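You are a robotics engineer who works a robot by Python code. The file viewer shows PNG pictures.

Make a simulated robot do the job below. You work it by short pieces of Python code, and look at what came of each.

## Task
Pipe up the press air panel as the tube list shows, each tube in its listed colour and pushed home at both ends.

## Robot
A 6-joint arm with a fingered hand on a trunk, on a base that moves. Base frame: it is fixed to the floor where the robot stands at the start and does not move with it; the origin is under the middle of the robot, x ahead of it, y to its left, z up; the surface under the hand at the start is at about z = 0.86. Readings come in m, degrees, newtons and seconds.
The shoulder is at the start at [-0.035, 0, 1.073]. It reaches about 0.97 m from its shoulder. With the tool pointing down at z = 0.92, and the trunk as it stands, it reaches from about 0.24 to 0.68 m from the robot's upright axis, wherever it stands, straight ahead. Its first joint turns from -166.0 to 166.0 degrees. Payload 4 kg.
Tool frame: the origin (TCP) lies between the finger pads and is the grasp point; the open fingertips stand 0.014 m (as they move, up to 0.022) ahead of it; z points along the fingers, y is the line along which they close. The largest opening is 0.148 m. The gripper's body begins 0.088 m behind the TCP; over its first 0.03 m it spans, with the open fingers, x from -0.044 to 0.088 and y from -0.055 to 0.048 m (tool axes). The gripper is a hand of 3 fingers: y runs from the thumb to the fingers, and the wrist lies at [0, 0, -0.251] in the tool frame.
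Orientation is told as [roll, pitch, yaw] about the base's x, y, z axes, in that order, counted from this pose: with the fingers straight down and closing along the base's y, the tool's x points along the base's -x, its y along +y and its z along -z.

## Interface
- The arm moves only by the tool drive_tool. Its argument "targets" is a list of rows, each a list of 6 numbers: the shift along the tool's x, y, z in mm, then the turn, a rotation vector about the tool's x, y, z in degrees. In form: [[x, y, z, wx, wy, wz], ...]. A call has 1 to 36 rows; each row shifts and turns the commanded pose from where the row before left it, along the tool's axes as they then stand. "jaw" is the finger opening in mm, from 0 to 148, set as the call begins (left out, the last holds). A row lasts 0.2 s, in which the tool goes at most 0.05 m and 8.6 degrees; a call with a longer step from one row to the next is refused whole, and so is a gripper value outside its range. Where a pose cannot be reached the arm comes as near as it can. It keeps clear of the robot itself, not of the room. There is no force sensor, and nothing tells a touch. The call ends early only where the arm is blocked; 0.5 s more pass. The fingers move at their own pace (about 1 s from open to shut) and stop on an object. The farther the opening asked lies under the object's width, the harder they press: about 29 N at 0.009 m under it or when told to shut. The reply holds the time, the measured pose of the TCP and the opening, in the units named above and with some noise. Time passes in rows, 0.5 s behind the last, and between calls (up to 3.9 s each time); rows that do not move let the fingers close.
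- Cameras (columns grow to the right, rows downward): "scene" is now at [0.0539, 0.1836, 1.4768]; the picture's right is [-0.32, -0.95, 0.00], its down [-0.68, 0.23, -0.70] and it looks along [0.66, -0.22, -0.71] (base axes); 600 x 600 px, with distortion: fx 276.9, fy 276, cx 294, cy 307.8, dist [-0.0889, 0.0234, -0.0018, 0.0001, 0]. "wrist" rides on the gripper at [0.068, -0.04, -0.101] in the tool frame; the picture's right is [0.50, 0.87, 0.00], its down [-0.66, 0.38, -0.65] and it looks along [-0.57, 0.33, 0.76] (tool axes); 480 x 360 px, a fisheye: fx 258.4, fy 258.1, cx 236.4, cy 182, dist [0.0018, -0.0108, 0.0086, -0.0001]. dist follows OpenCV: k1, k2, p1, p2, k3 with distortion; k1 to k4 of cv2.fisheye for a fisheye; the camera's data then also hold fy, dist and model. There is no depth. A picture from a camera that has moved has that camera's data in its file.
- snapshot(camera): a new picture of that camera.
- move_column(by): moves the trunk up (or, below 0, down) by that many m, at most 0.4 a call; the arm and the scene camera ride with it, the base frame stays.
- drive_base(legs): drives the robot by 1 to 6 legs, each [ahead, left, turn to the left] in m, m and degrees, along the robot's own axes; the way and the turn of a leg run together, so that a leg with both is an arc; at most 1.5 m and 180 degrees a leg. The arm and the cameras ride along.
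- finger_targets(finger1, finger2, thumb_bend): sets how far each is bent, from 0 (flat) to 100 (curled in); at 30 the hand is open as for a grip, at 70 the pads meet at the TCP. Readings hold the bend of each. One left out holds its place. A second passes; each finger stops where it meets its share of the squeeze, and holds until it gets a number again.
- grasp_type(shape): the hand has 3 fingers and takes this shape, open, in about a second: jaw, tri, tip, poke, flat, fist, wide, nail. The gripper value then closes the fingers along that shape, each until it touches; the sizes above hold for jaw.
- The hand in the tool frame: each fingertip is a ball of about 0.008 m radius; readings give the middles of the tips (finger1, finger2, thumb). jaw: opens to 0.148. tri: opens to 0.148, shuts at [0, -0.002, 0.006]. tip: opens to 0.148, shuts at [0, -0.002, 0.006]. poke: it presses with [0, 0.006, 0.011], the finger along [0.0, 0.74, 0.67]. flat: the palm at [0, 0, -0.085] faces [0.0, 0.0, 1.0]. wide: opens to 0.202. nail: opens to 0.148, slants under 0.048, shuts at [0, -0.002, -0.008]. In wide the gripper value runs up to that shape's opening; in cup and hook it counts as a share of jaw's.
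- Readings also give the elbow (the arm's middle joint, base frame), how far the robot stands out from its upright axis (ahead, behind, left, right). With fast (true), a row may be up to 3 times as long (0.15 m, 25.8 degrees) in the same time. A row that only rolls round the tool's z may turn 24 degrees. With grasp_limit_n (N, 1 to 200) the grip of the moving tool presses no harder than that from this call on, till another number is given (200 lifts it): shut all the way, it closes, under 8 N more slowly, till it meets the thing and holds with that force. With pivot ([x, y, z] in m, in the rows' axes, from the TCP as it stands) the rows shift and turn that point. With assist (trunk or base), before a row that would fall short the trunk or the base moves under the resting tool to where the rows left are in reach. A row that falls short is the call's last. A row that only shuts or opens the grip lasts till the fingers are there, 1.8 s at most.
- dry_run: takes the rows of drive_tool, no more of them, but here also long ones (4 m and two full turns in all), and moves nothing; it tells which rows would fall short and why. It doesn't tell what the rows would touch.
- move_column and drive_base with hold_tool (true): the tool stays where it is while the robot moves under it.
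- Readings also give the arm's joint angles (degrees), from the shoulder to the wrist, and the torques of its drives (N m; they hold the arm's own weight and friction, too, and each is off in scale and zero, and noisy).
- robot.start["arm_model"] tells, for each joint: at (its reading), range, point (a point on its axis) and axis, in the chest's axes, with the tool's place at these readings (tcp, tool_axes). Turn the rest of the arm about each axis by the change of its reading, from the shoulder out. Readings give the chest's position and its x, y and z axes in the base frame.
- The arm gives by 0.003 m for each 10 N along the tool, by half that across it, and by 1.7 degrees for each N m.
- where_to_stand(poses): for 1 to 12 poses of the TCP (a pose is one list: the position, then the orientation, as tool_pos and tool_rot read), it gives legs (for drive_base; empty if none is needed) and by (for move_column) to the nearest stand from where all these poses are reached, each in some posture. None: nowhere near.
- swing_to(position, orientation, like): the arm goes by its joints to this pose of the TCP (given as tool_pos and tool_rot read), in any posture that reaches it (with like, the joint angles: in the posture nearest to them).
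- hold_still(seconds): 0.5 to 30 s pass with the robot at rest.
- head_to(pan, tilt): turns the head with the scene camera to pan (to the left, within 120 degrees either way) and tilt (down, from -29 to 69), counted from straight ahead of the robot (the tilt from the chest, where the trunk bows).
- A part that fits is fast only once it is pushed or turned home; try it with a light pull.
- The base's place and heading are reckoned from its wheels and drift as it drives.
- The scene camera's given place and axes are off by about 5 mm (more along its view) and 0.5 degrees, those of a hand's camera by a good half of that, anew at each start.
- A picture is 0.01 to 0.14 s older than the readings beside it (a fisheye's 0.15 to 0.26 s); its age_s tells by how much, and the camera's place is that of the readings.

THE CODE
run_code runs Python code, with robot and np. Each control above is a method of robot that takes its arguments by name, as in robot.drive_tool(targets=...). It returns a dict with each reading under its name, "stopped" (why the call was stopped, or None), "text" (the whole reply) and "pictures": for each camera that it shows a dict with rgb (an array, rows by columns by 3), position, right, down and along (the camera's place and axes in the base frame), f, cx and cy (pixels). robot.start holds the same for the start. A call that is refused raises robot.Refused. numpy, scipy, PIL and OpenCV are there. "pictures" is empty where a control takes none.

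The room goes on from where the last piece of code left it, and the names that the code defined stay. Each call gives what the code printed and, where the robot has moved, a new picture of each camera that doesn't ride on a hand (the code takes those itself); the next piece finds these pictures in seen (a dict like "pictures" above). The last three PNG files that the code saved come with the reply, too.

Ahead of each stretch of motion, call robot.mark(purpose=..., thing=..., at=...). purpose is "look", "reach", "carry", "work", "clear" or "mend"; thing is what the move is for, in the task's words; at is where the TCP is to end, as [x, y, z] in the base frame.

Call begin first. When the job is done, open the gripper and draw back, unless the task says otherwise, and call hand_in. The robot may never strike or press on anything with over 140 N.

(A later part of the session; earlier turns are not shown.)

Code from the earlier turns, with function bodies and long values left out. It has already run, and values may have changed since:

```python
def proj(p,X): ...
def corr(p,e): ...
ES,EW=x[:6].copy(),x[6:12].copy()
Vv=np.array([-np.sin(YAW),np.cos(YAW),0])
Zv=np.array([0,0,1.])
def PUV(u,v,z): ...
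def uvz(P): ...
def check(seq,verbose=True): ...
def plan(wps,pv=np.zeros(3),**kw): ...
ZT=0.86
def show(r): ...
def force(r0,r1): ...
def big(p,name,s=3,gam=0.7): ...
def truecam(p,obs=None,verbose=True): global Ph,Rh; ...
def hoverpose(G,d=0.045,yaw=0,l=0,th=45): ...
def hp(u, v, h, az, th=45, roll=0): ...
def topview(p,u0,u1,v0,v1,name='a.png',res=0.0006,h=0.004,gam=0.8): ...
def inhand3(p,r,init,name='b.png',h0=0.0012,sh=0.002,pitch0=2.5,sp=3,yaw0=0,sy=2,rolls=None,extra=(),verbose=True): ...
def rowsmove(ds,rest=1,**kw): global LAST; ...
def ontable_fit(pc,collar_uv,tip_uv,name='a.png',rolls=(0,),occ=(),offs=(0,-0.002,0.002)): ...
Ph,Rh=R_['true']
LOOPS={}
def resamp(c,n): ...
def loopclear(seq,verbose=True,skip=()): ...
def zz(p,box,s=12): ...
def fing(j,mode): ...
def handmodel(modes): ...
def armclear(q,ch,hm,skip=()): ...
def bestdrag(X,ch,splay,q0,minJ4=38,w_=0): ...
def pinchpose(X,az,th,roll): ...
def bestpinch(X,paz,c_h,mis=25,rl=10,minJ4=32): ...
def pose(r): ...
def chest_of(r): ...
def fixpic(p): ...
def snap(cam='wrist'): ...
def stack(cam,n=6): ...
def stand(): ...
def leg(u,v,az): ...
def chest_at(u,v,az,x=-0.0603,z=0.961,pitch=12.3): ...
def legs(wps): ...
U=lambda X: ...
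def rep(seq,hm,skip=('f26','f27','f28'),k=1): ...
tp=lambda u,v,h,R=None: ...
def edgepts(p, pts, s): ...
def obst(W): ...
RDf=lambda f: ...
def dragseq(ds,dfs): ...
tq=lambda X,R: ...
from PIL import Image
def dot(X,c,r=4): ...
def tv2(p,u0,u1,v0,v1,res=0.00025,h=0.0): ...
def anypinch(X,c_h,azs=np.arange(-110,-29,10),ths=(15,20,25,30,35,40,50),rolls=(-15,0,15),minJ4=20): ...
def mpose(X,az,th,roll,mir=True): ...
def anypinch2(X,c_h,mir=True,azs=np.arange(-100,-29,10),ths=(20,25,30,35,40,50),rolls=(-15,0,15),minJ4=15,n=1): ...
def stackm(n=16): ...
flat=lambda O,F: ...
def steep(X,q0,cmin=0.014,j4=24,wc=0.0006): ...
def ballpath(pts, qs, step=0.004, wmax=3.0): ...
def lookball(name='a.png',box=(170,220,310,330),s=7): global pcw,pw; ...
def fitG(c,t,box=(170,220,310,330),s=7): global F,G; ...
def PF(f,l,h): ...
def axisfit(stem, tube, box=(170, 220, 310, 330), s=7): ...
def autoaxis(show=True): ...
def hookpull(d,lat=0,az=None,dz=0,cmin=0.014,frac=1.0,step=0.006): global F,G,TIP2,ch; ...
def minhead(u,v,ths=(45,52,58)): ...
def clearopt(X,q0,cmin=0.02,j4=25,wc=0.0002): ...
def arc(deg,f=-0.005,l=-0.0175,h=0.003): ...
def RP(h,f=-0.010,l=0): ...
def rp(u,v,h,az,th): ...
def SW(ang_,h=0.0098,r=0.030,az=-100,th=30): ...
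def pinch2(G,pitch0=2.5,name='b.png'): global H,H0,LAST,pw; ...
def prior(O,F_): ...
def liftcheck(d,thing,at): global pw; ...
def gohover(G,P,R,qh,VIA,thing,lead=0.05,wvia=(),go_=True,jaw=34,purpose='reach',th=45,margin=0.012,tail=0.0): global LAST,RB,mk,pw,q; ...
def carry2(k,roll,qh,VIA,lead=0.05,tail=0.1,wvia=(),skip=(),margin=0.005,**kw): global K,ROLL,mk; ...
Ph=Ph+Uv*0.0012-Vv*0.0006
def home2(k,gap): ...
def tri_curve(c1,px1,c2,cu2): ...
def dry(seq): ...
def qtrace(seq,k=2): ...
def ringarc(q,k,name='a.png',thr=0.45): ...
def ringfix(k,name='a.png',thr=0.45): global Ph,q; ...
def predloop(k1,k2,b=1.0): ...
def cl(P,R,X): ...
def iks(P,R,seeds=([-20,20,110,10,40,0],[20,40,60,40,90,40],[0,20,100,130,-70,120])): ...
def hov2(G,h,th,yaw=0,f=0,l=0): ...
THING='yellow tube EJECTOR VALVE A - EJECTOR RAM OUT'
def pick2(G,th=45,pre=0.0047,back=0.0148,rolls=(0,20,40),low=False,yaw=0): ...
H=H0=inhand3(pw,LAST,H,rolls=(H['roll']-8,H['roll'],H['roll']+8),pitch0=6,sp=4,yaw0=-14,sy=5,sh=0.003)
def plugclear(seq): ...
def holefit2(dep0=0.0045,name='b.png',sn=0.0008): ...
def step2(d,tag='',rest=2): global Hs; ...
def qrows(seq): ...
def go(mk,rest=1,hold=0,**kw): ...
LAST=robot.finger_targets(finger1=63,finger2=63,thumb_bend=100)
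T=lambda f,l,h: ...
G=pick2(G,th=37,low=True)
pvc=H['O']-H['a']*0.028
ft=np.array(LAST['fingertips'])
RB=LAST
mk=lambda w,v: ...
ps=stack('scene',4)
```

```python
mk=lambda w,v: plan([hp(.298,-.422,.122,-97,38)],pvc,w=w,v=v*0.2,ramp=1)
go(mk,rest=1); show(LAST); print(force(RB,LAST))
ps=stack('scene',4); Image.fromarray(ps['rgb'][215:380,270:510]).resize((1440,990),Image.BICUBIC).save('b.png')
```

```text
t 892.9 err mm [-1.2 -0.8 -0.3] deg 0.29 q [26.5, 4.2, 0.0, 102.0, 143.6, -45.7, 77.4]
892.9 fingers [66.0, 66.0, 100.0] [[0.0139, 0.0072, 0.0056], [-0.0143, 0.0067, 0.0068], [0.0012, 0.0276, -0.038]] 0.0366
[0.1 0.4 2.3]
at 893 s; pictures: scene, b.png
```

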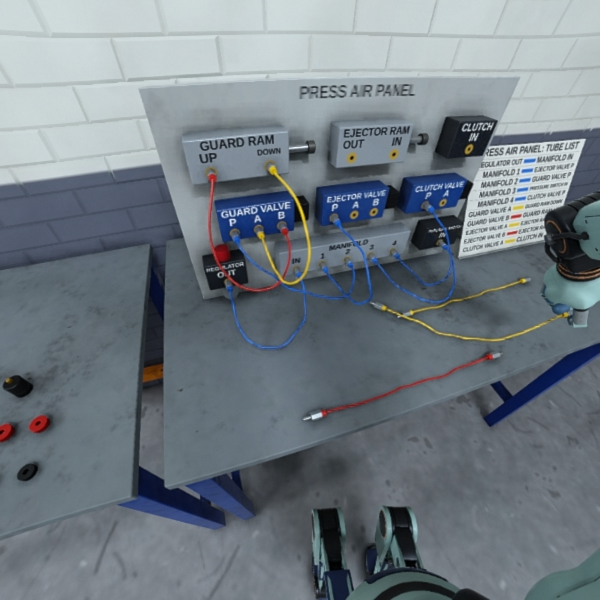

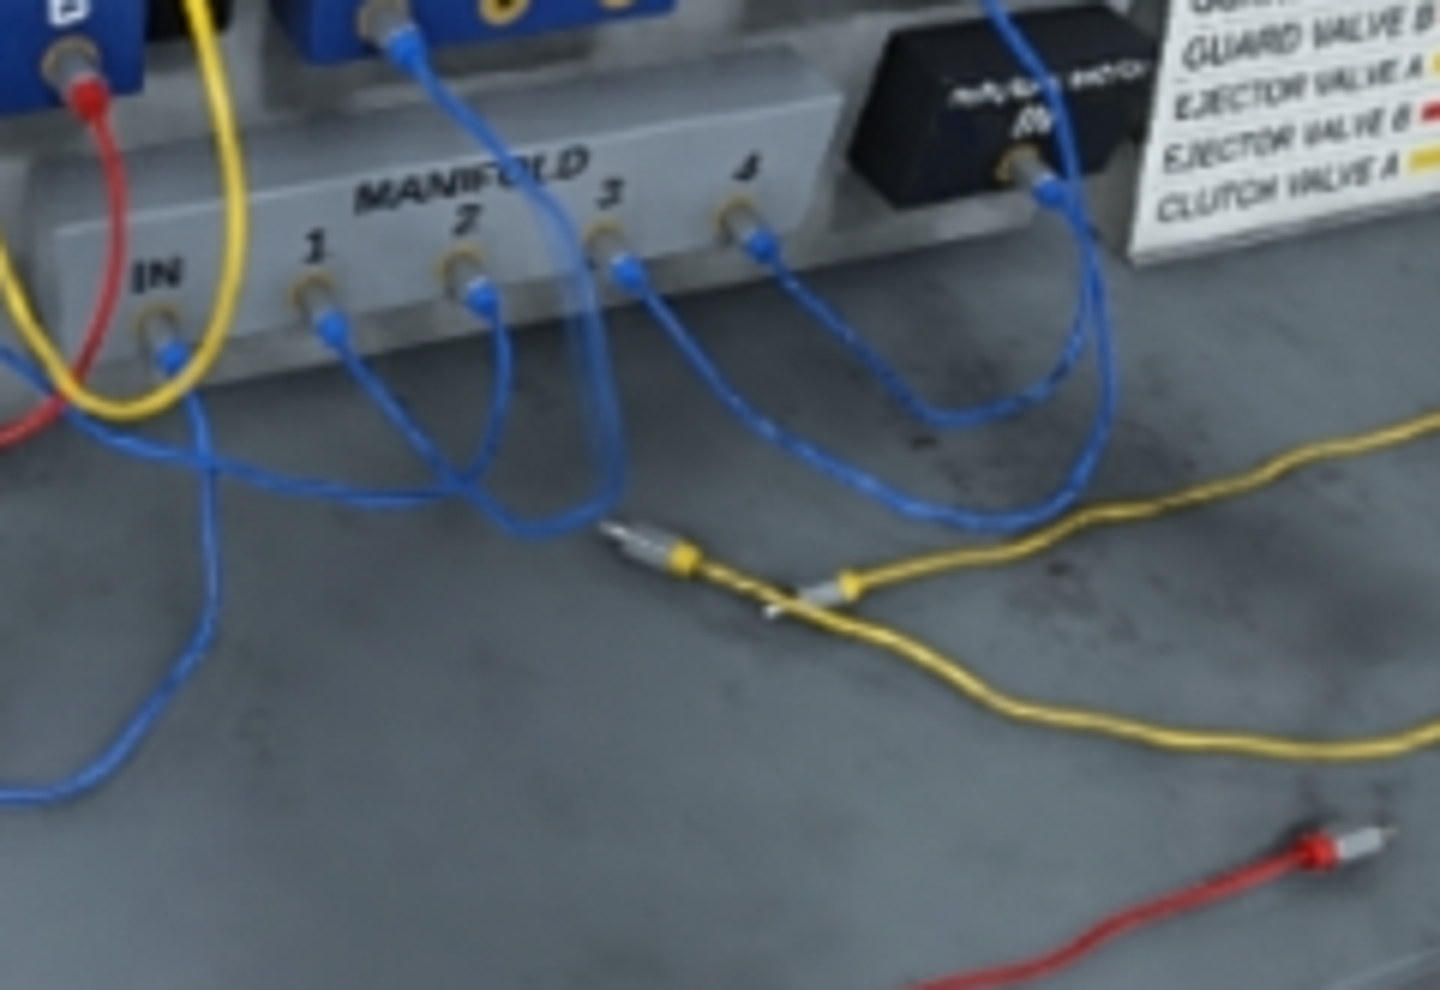

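```python
ps=stack('scene',8); topview(ps,0.22,0.66,-0.65,0.05,name='b.png',res=0.0006)
pw=stack('wrist',8); H=H0=inhand3(pw,LAST,H,name='a.png',pitch0=8,rolls=(H['roll']-10,H['roll'],H['roll']+10)); pvc=H['O']-H['a']*0.028
W=[hp(.225,-.385,.135,-100,38),hp(.185,-.41,.135,-102,38),hp(.20,-.49,.12,-100,38),hp(.28,-.565,.07,-97,38),hp(.325,-.585,.025,-95,38),hp(.33,-.585,.0085,-95,37)]
sq=plan(W,pvc,w=7.5,v=0.028); print(check(sq),dry(sq)); qtrace(sq)
```

```text
pinch in plug frame mm [-13.4  -0.4   1. ] yaw,pitch [2.1 4.3] roll 44 tip(G) [28.4  1.6  1.7] rms 5.97
rows 18 ok True ikerr 0.0 qend [ 36.  32.  77. 150. -37.  65.] min [ 26.  -8.  77. 143. -46.  62.] max [ 43.  32. 116. 152. -37.  78.] step [4. 4. 4. 2. 2. 4.] zmin 0.86 umax 0.3965
True True
0 [ 27.   3. 103. 143. -46.  78.] [ 0.291 -0.43   0.983] az -97 el -7
2 [ 28.  -3. 110. 144. -45.  78.] [ 0.251 -0.408  0.993] az -99 el -7
4 [ 33.  -8. 116. 145. -43.  75.] [ 0.201 -0.404  0.996] az -101 el -7
6 [ 40.  -4. 112. 149. -39.  67.] [ 0.181 -0.449  0.994] az -101 el -7
8 [ 43.   4. 105. 151. -37.  63.] [ 0.195 -0.499  0.982] az -100 el -7
10 [ 42.  12.  97. 152. -37.  62.] [ 0.226 -0.539  0.965] az -99 el -7
12 [ 40.  19.  89. 151. -38.  62.] [ 0.263 -0.569  0.942] az -98 el -7
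14 [ 38.  26.  81. 150. -38.  64.] [ 0.302 -0.59   0.913] az -96 el -7
16 [ 36.  31.  77. 149. -37.  65.] [ 0.327 -0.599  0.876] az -95 el -8
17 [ 36.  32.  77. 150. -37.  65.] [ 0.329 -0.599  0.869] az -95 el -8
at 893 s; pictures: scene, b.png, a.png
```

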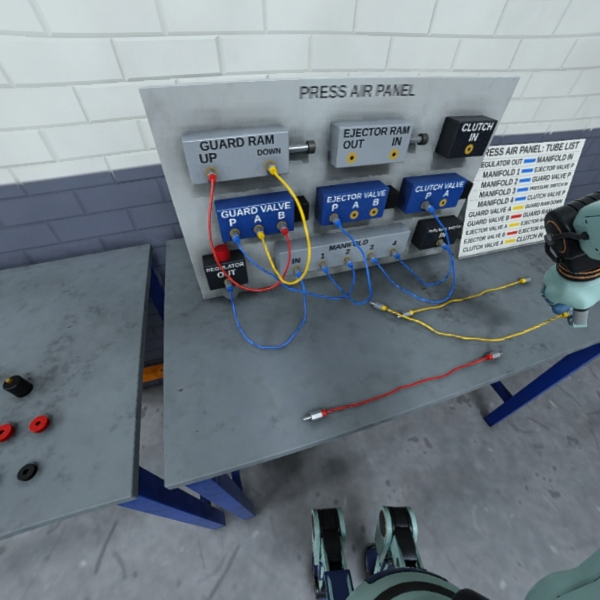

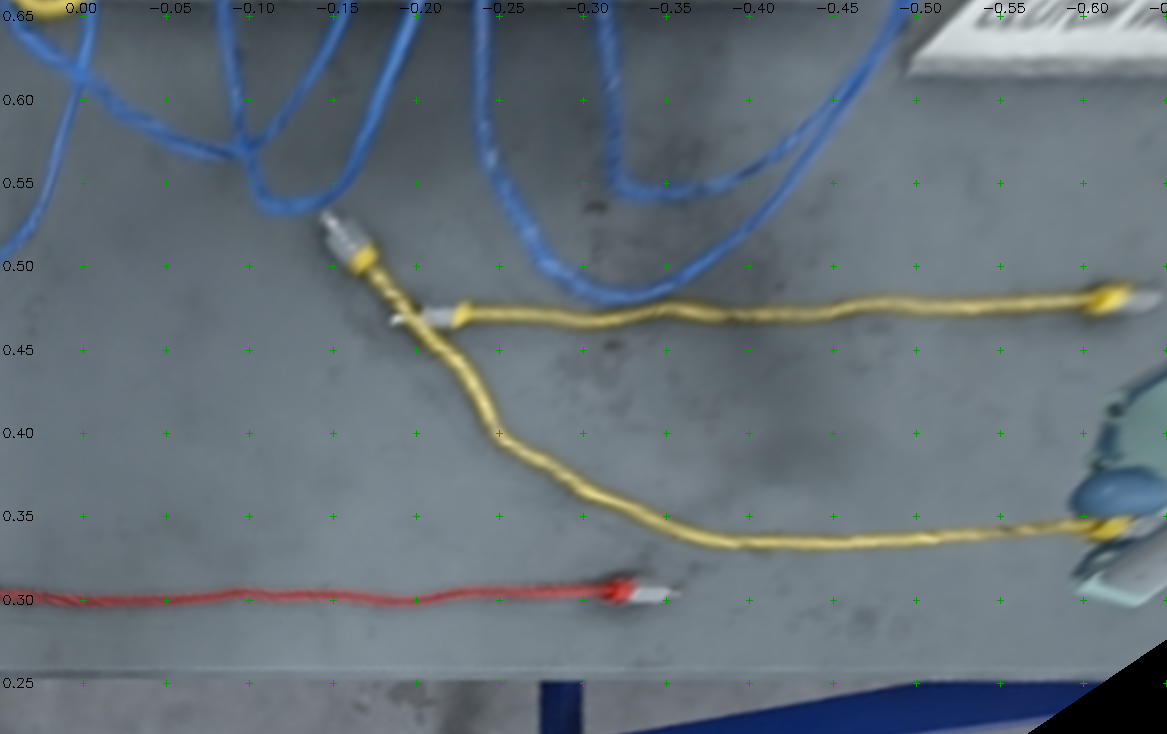

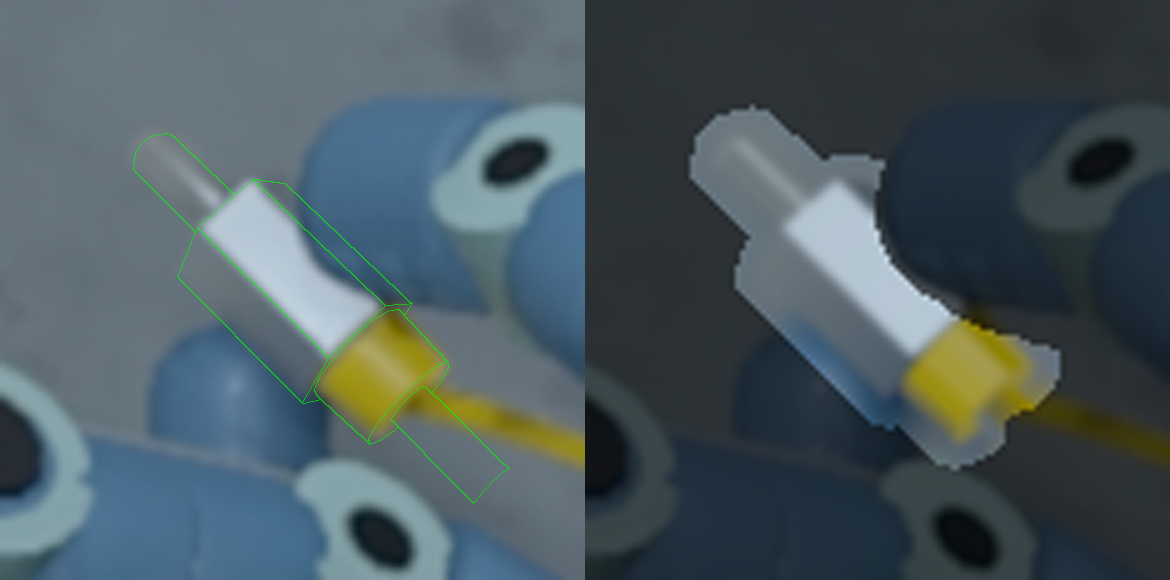

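```python
W=[hp(.32,-.35,.26,-92,42),hp(.325,-.29,.345,-88,46),hp(.305,-.285,.385,-88,48),hp(.31,-.38,.33,-90,46),hp(.325,-.52,.18,-92,41),hp(.335,-.582,.05,-93,38),hp(.337,-.588,.0105,-93,38)]
mk=lambda w,v: plan(W,pvc,w=w,v=v*0.75)
sq=mk(7.5,.04); print(check(sq),dry(sq),loopclear(sq)); qtrace(sq)
```

```text
rows 30 ok True ikerr 0.0 qend [ 36.  32.  77. 149. -36.  64.] min [  6. -14.  76. 138. -77.  57.] max [ 36.  32. 102. 152. -36.  77.] step [5. 3. 2. 3. 4. 2.] zmin 0.8622 umax 0.3991
True True 0.13427446244100474
0 [ 26.   4. 102. 144. -46.  77.] [ 0.297 -0.431  0.988] az -97 el -7
2 [ 24.  -0. 100. 144. -51.  74.] [ 0.304 -0.411  1.034] az -95 el -5
4 [ 20.  -4.  96. 144. -58.  72.] [ 0.313 -0.384  1.085] az -93 el -4
6 [ 15.  -7.  93. 143. -64.  71.] [ 0.322 -0.355  1.135] az -91 el -2
8 [  8. -11.  90. 140. -71.  72.] [ 0.328 -0.317  1.178] az -89 el 0
10 [  6. -13.  85. 138. -77.  68.] [ 0.316 -0.301  1.231] az -88 el 2
12 [ 12. -12.  84. 141. -73.  64.] [ 0.307 -0.332  1.231] az -89 el 2
14 [ 20.  -8.  84. 145. -66.  61.] [ 0.309 -0.382  1.201] az -90 el 1
16 [ 25.  -3.  84. 148. -61.  59.] [ 0.313 -0.427  1.165] az -90 el 0
18 [ 29.   3.  83. 150. -56.  58.] [ 0.317 -0.469  1.124] az -91 el -1
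20 [ 32.   9.  82. 151. -51.  57.] [ 0.321 -0.506  1.08 ] az -92 el -3
22 [ 34.  15.  80. 152. -47.  58.] [ 0.325 -0.539  1.032] az -92 el -4
24 [ 35.  21.  78. 152. -44.  58.] [ 0.329 -0.569  0.982] az -92 el -5
26 [ 36.  27.  76. 152. -40.  60.] [ 0.333 -0.591  0.929] az -93 el -7
28 [ 36.  32.  77. 149. -36.  64.] [ 0.336 -0.601  0.879] az -93 el -7
29 [ 36.  32.  77. 149. -36.  64.] [ 0.336 -0.602  0.871] az -93 el -7
at 893 s; pictures: scene
```

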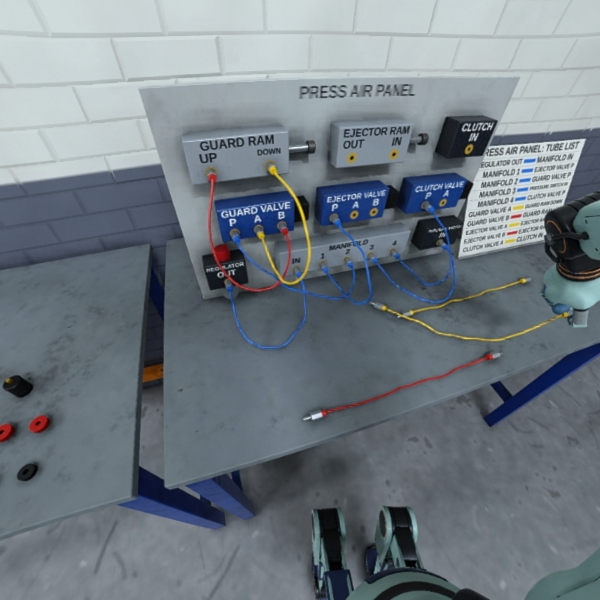

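```python
mk=lambda w,v: plan(W[:3],pvc,w=w,v=v*0.7); go(mk,rest=1); show(LAST)
ps=stack('scene',4); Image.fromarray(ps['rgb'][215:400,300:570]).resize((1350,925),Image.BICUBIC).save('b.png'); pw=stack('wrist',3); big(pw,'w.png',2)
```

```text
t 896.3 err mm [-0.6 -0.9 -0. ] deg 0.42 q [5.8, -14.7, 0.0, 84.1, 137.7, -78.2, 66.6]
896.3 fingers [66.0, 66.0, 100.0] [[0.0139, 0.0072, 0.0056], [-0.0143, 0.0067, 0.0068], [0.0012, 0.0276, -0.038]] 0.0367
at 897 s; pictures: scene, b.png, w.png
```

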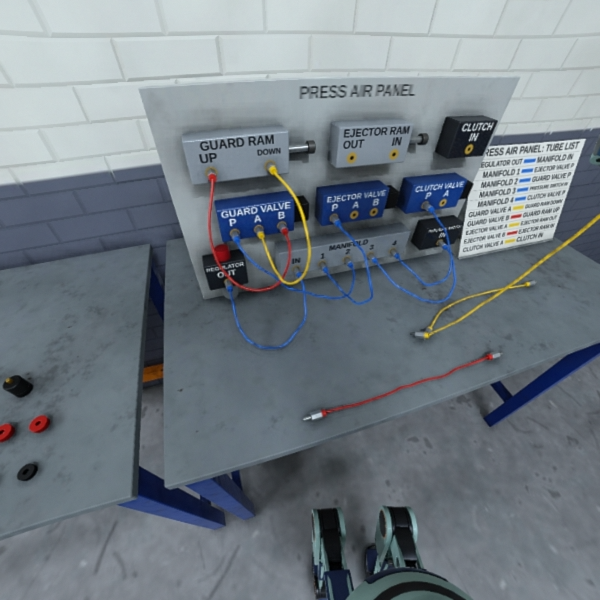

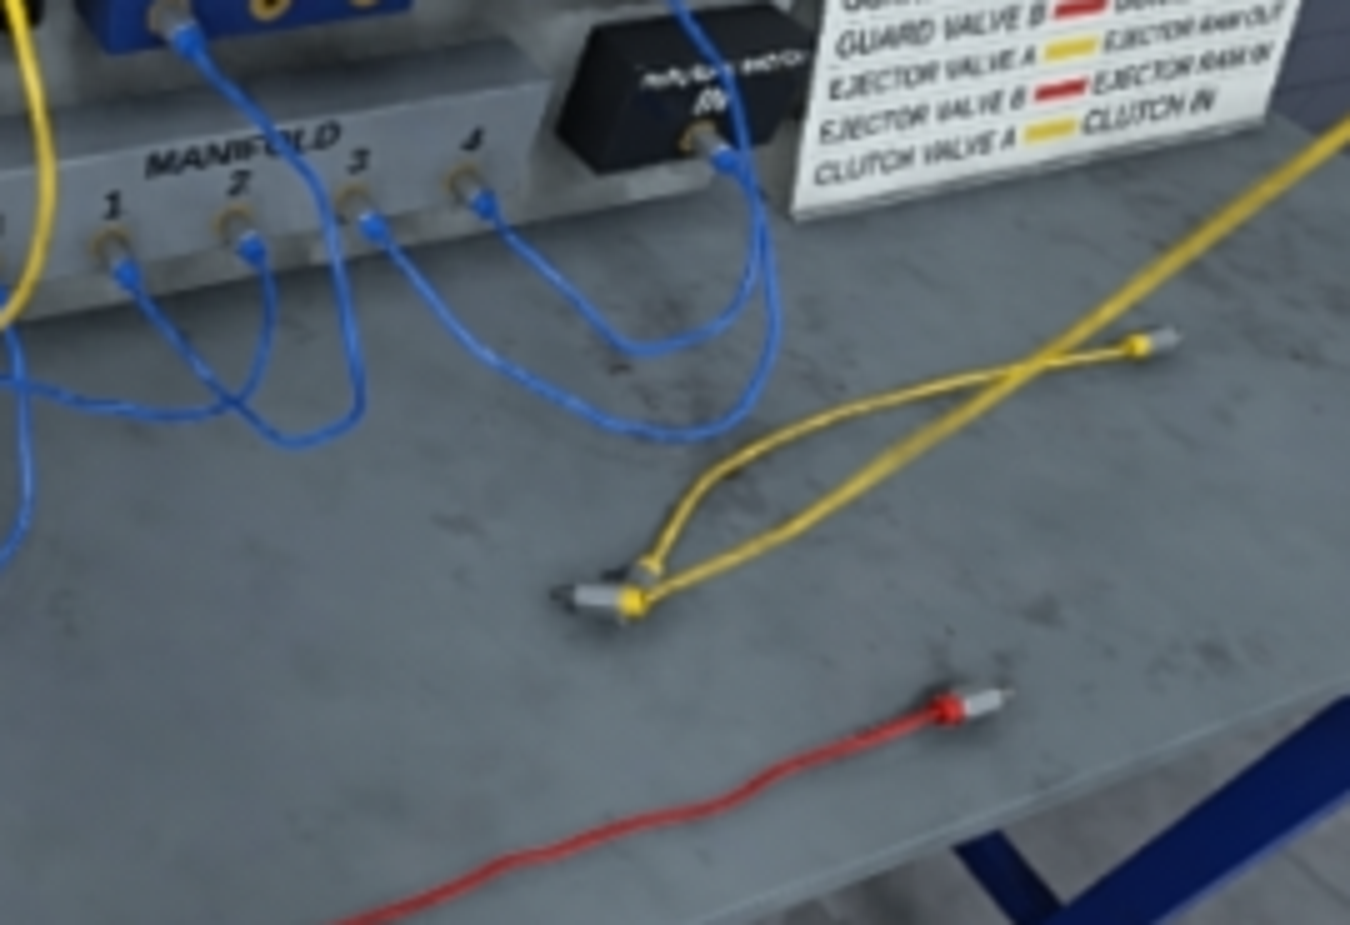

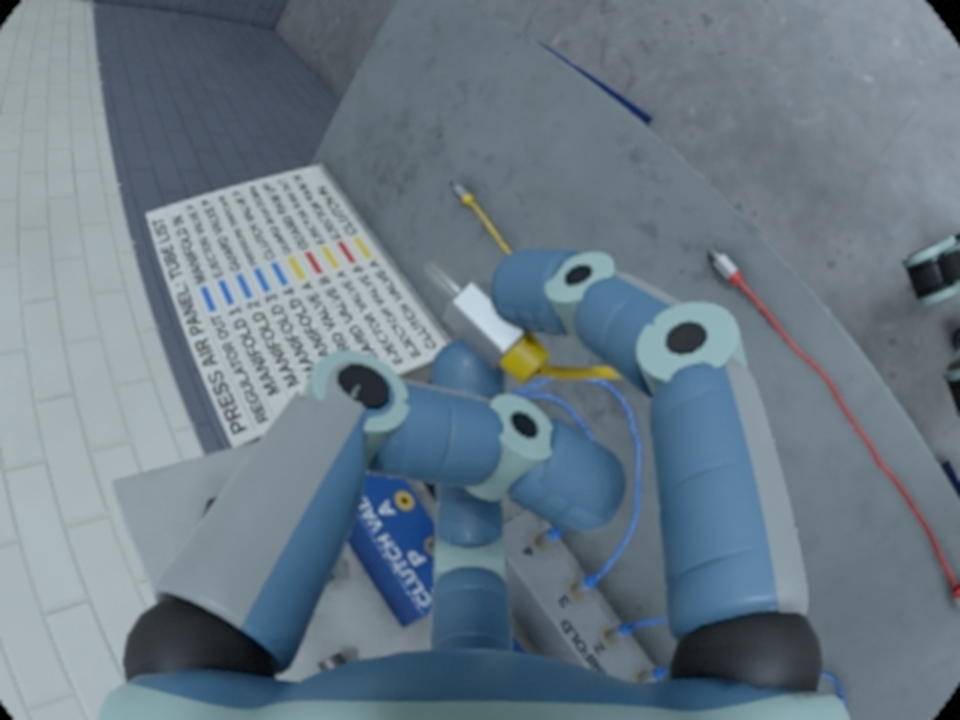

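```python
topview(ps,0.25,0.55,-0.45,-0.05,name='b.png',res=0.0004)
W=[hp(.325,-.25,.425,-80,52),hp(.345,-.17,.44,-70,55),hp(.35,-.14,.425,-68,55)]
mk=lambda w,v: plan(W,pvc,w=w,v=v*0.55)
sq=mk(7.5,.04); print(check(sq),dry(sq),loopclear(sq)); qtrace(sq)
```

```text
rows 11 ok True ikerr 0.0 qend [-32. -19.  87. 119. -90.  75.] min [-32. -19.  81. 119. -90.  65.] max [  6. -15.  87. 138. -78.  75.] step [5. 1. 2. 3. 2. 2.] zmin 1.2429 umax 0.3874
True True 0.22752065079314066
0 [  5. -15.  84. 137. -78.  66.] [ 0.307 -0.297  1.252] az -87 el 3
2 [  0. -15.  81. 134. -80.  65.] [ 0.32  -0.278  1.279] az -83 el 5
4 [ -9. -17.  81. 130. -82.  66.] [ 0.333 -0.245  1.295] az -78 el 8
6 [-18. -18.  82. 125. -85.  69.] [ 0.343 -0.207  1.303] az -73 el 9
8 [-28. -19.  84. 121. -89.  72.] [ 0.352 -0.169  1.301] az -69 el 10
10 [-32. -19.  87. 119. -90.  75.] [ 0.355 -0.152  1.29 ] az -68 el 10
at 897 s; pictures: scene, b.png
```

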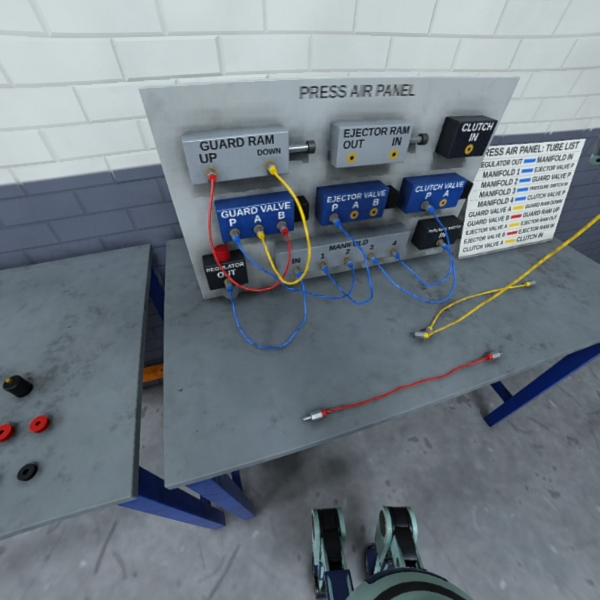

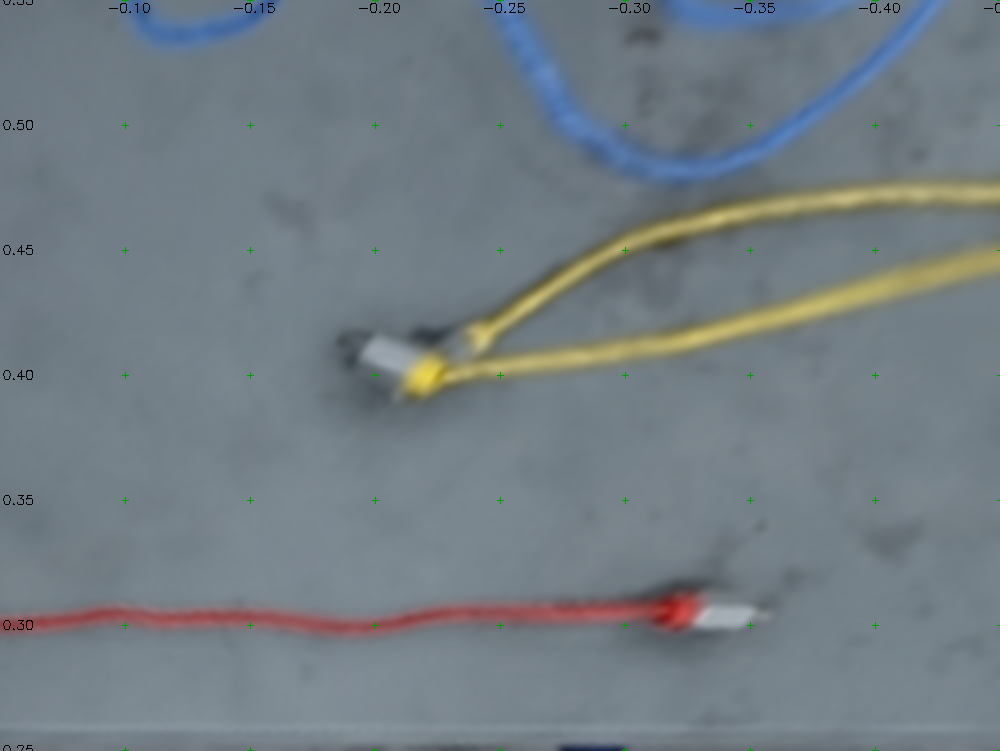

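```python
W=[hp(.325,-.255,.43,-80,52),hp(.345,-.18,.445,-72,54),hp(.352,-.155,.43,-70,54)]
mk=lambda w,v: plan(W,pvc,w=w,v=v*0.5); go(mk,rest=1); show(LAST)
ps=stack('scene',3); Image.fromarray(ps['rgb'][215:400,300:570]).resize((1350,925),Image.BICUBIC).save('b.png')
```

```text
t 900.0 err mm [ 0.2 -0.2  0.8] deg 0.34 q [-27.9, -17.5, 0.0, 83.5, 121.4, -89.5, 73.0]
900.0 fingers [66.0, 66.0, 100.0] [[0.0139, 0.0072, 0.0056], [-0.0143, 0.0067, 0.0068], [0.0012, 0.0276, -0.038]] 0.0363
at 901 s; pictures: scene, b.png
```

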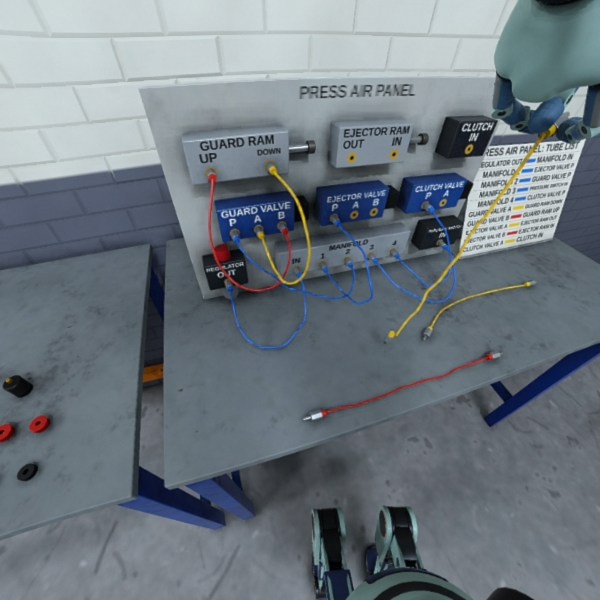

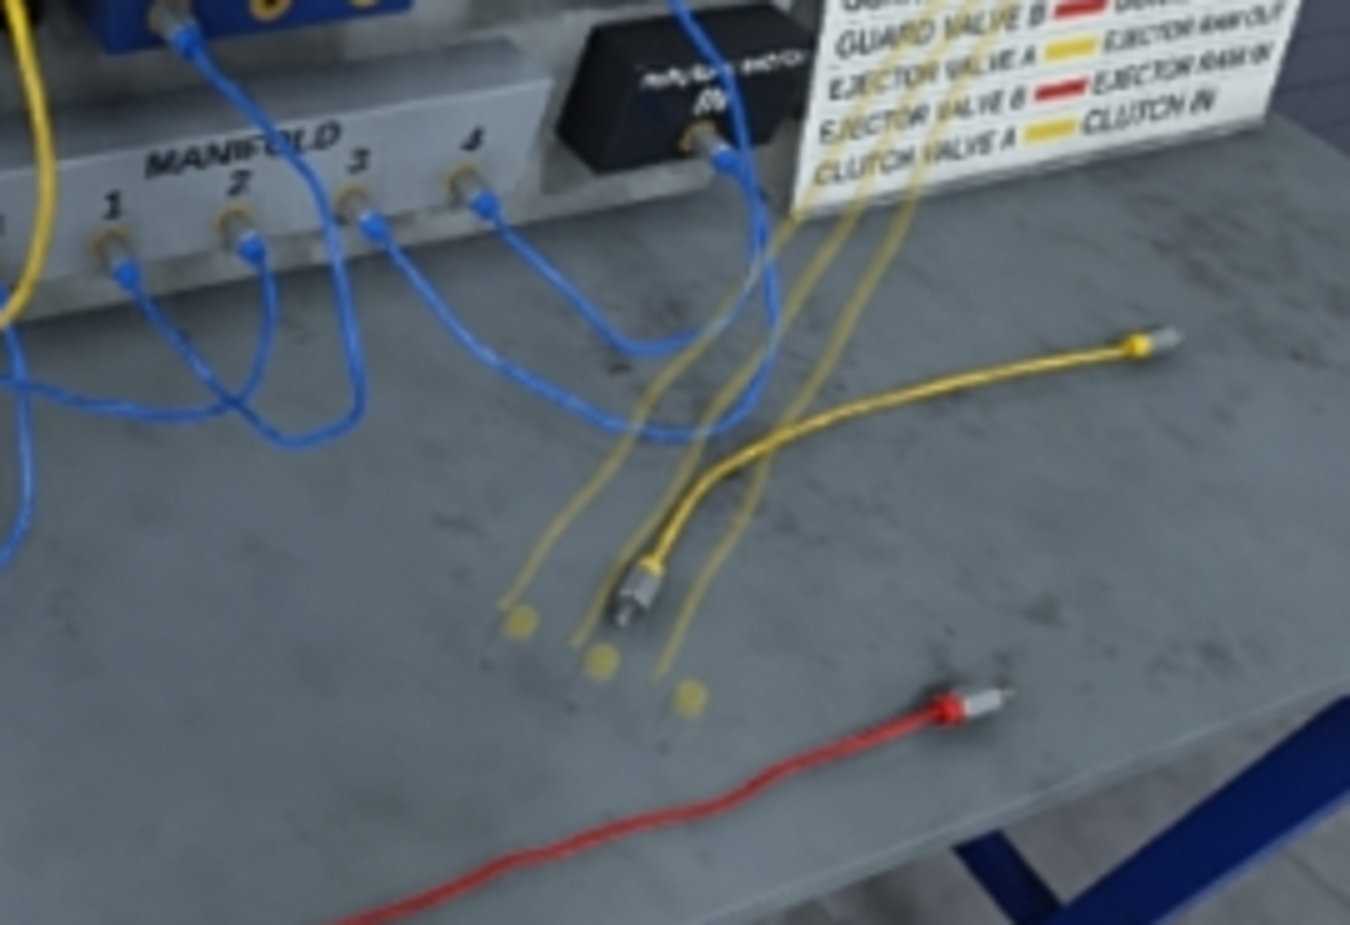

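```python
L=[snap('scene') for i in range(12)]
I=np.min([ (l['rgb'][...,2].astype(float)-l['rgb'][...,0]) for l in L],0); M_=np.mean([l['rgb'] for l in L],0)
for l in L:
    m=(l['rgb'][...,0].astype(float)-l['rgb'][...,2]>45)&(l['rgb'][...,1]>110); M_[m]=l['rgb'][m]
Image.fromarray(M_.astype(np.uint8)[215:400,300:570]).resize((1350,925),Image.BICUBIC).save('b.png')
print(proj(corr(L[0],ES),[PUV(.352,-.155,ZT+.05),PUV(.352,-.155,ZT+.01)])*5-[1500,1075])
```

```text
[[605.4166 659.7597]
 [572.4853 714.244 ]]
at 906 s; pictures: b.png
```

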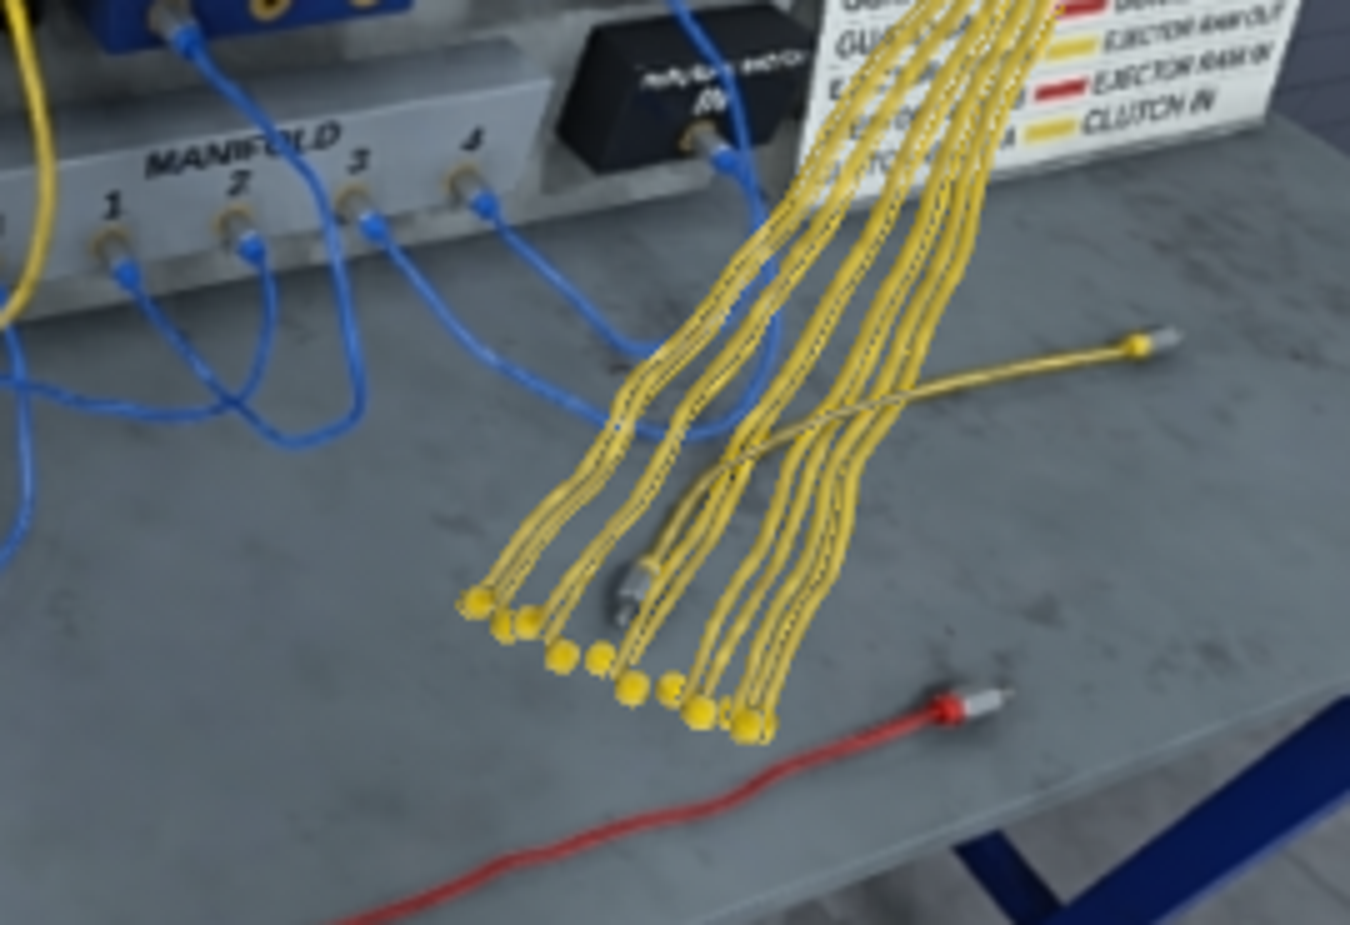

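```python
rowsmove([-Zv*.003]*3+[-Zv*.002]*5+[-Zv*.003-Vv*.006,-Zv*.004-Vv*.012,-Zv*.005-Vv*.016],rest=1); show(LAST)
ps=stack('scene',3); Image.fromarray(ps['rgb'][215:400,300:570]).resize((1350,925),Image.BICUBIC).save('b.png'); topview(ps,0.25,0.55,-0.40,0.0,name='a.png',res=0.0005)
```

```text
912.3 fingers [66.0, 66.0, 100.0] [[0.0139, 0.0072, 0.0056], [-0.0143, 0.0067, 0.0068], [0.0012, 0.0276, -0.038]] 0.0365
at 913 s; pictures: scene, b.png, a.png
```

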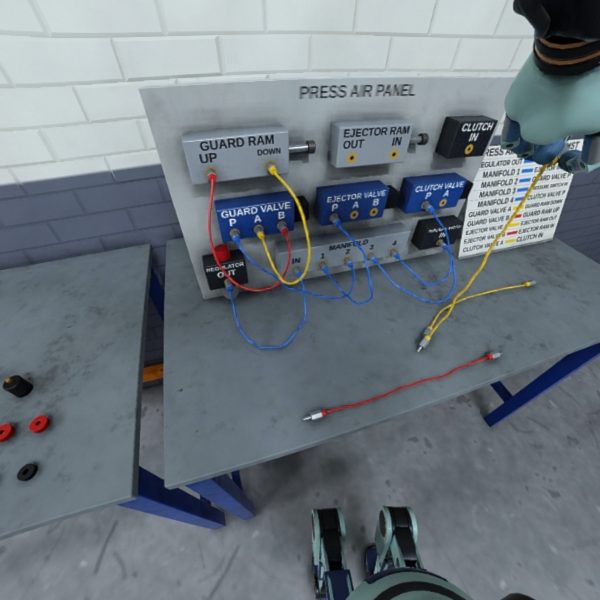

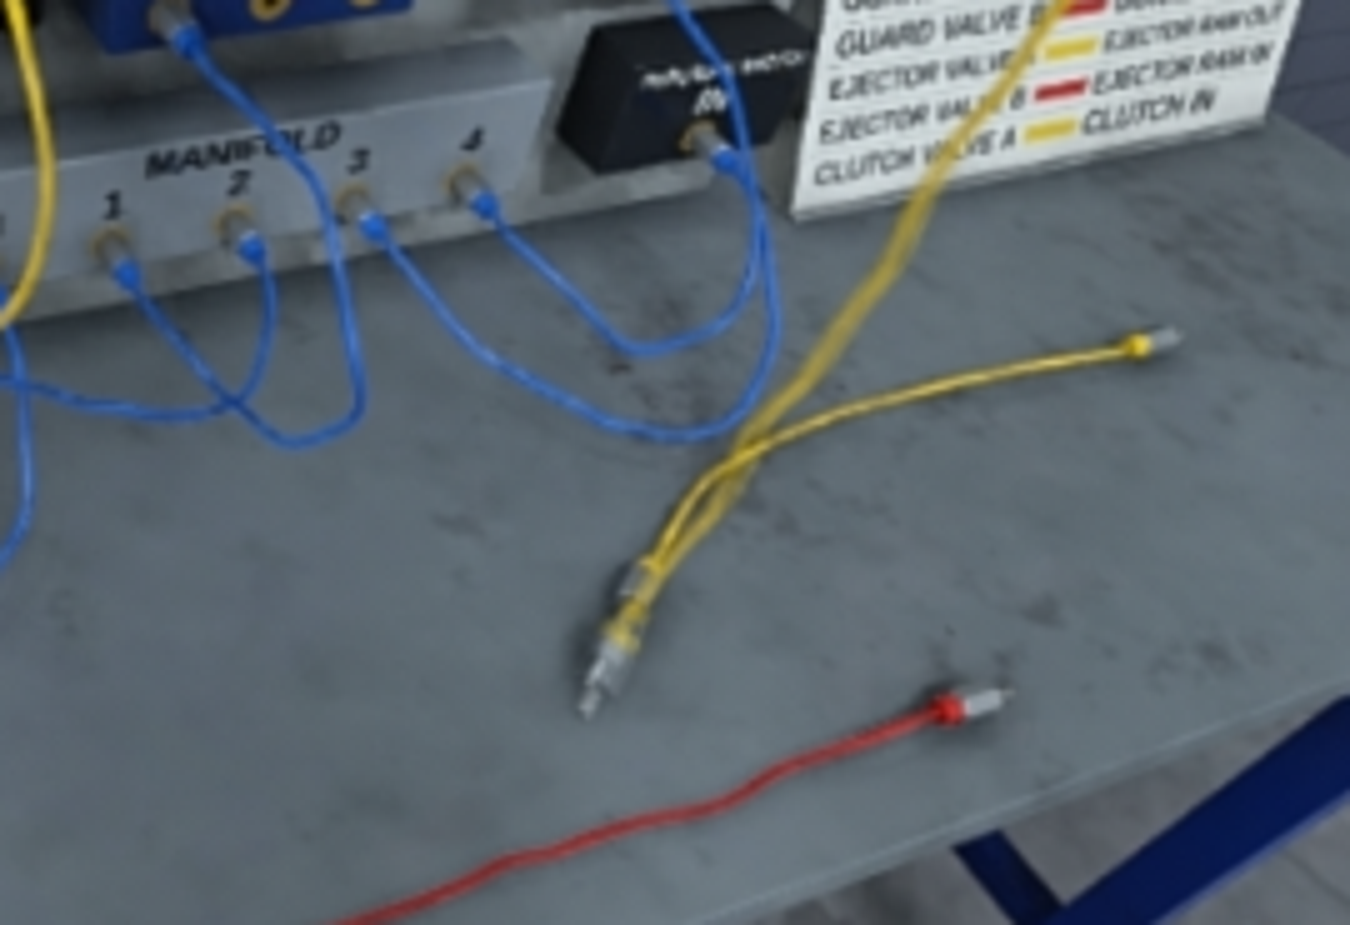

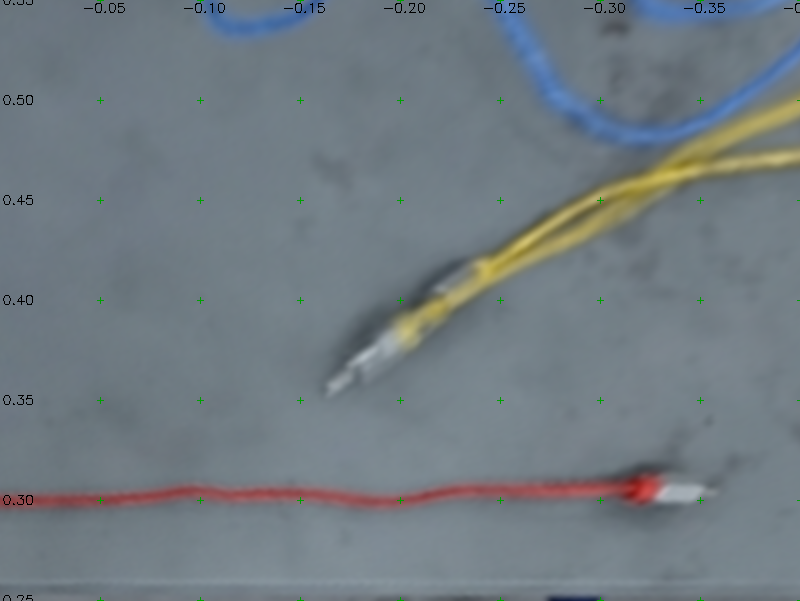

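```python
W=[hp(.335,-.29,.375,-80,50),hp(.325,-.43,.29,-88,46),hp(.33,-.55,.17,-91,41),hp(.342,-.625,.06,-92,38),hp(.347,-.645,.022,-92,38),hp(.347,-.647,.0095,-92,38)]
mk=lambda w,v: plan(W,pvc,w=w,v=v*0.7)
sq=mk(7.5,.04); print(check(sq),loopclear(sq)); go(mk,rest=1); show(LAST)
ps=stack('scene',6); topview(ps,0.25,0.55,-0.70,0.0,name='a.png',res=0.0006); pw=stack('wrist',4); big(pw,'w.png',2); q=truecam(pw); print(uvz(Ph+Rh@H['O']), uvz(Ph+np.array(LAST['fingertips'])@Rh.T))
```

```text
rows 25 ok True ikerr 0.0 qend [ 39.  41.  60. 156. -41.  54.] min [-18. -19.  60. 125. -80.  52.] max [ 39.  41.  90. 157. -41.  72.] step [6. 4. 3. 3. 3. 2.] zmin 0.8612 umax 0.4068
True 0.165146394278732
t 920.8 err mm [ 0.7 -0.7 -0.1] deg 0.18 q [38.5, 41.5, 0.0, 60.2, 155.8, -40.6, 53.7]
920.8 fingers [67.0, 67.0, 100.0] [[0.0125, 0.0025, 0.0076], [-0.0145, 0.0028, 0.0072], [0.0012, 0.0276, -0.038]] 0.0382
rings [] true-read uvz mm [-0.4  0.2 -0.9] deg 0.16
[ 0.3472 -0.6757  0.8684] [[ 0.3339 -0.6663  0.8716]
 [ 0.3609 -0.6667  0.8717]
 [ 0.3468 -0.6187  0.8919]]
at 921 s; pictures: scene, a.png, w.png
```

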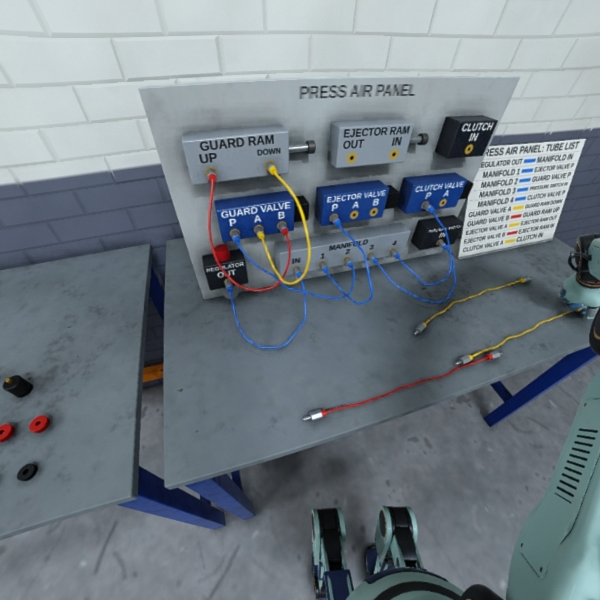

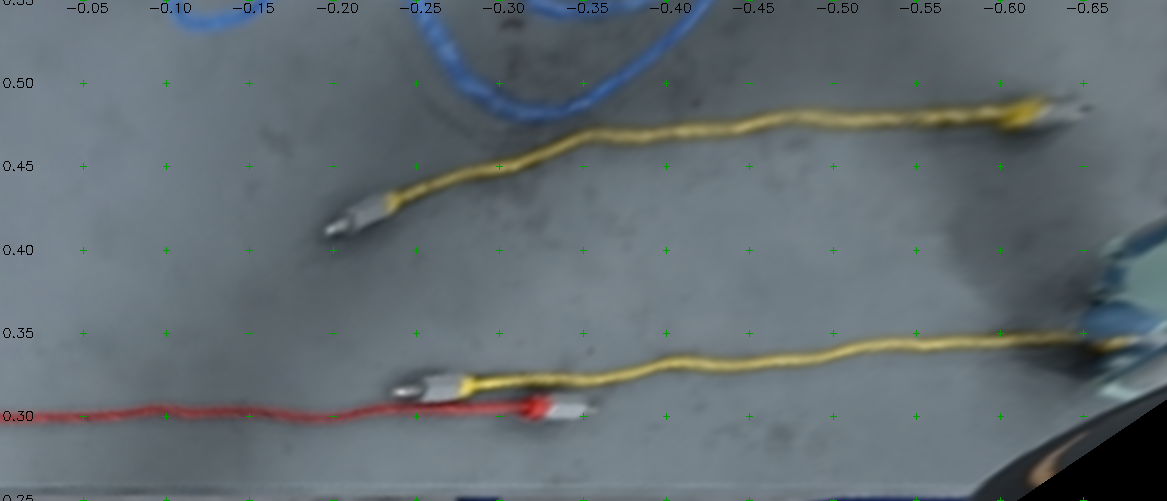

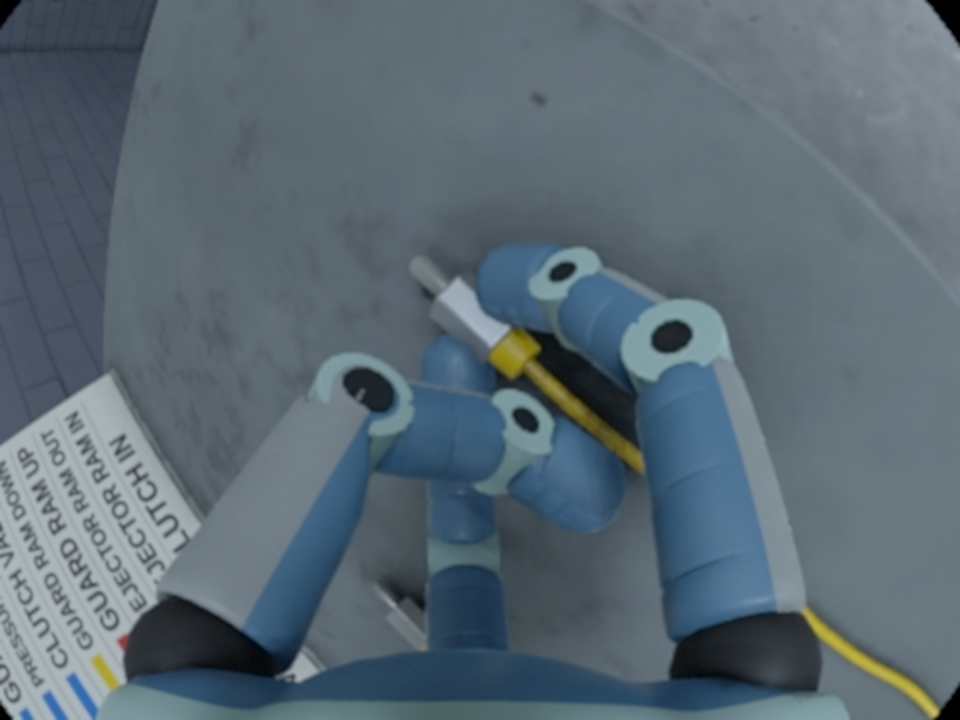

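```python
pc=corr(ps,ES)
G1=ontable_fit(pc,proj(pc,PUV(.428,-.233,ZT+.007))[0],proj(pc,PUV(.411,-.196,ZT+.007))[0],rolls=(0,30),name='a.png')
G2=ontable_fit(pc,proj(pc,PUV(.317,-.28,ZT+.007))[0],proj(pc,PUV(.314,-.238,ZT+.007))[0],rolls=(0,30),name='b.png')
for G_ in (G1,G2):
    for th in (45,38,32):
        for yaw in (0,-8):
            P,R=hoverpose(G_,0,yaw=yaw,th=th); print(th,yaw,(iks(P,R) or [None])[0],cl(P,R,LOOPS['M4-CP']),cl(P,R,LOOPS['M3-PS']),cl(P,R,predloop('EB','EI')))
```

```text
O uvz [ 0.4173 -0.2106  0.8682] az 111.5 init az 114.7 roll 22 rms 5.9
O uvz [ 0.315  -0.2543  0.8683] az 91.9 init az 94.1 roll 15 rms 10.3
Traceback (most recent call last):
  File "code589", line 7, in <module>
    P,R=hoverpose(G_,0,yaw=yaw,th=th); print(th,yaw,(iks(P,R) or [None])[0],cl(P,R,LOOPS['M4-CP']),cl(P,R,LOOPS['M3-PS']),cl(P,R,predloop('EB','EI')))
                                                                                                                                 ~~~~~~~~^^^^^^^^^^^
  File "code543", line 3, in predloop
    v1,v2=uvz(PORT[k1])[1],uvz(PORT[k2])[1]; return np.array([PUV(u,v,z) for u,v,z in zip(U0[:,0],v1+(v2-v1)*(3*t**2-2*t**3)+b*bul,U0[:,2])])
                                                                                                  ~~~~~~~~~~~~~~~~~~~~~~~~~~^~~~~~
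ValueError: operands could not be broadcast together with shapes (2,) (60,)
at 921 s; pictures: a.png, b.png
```

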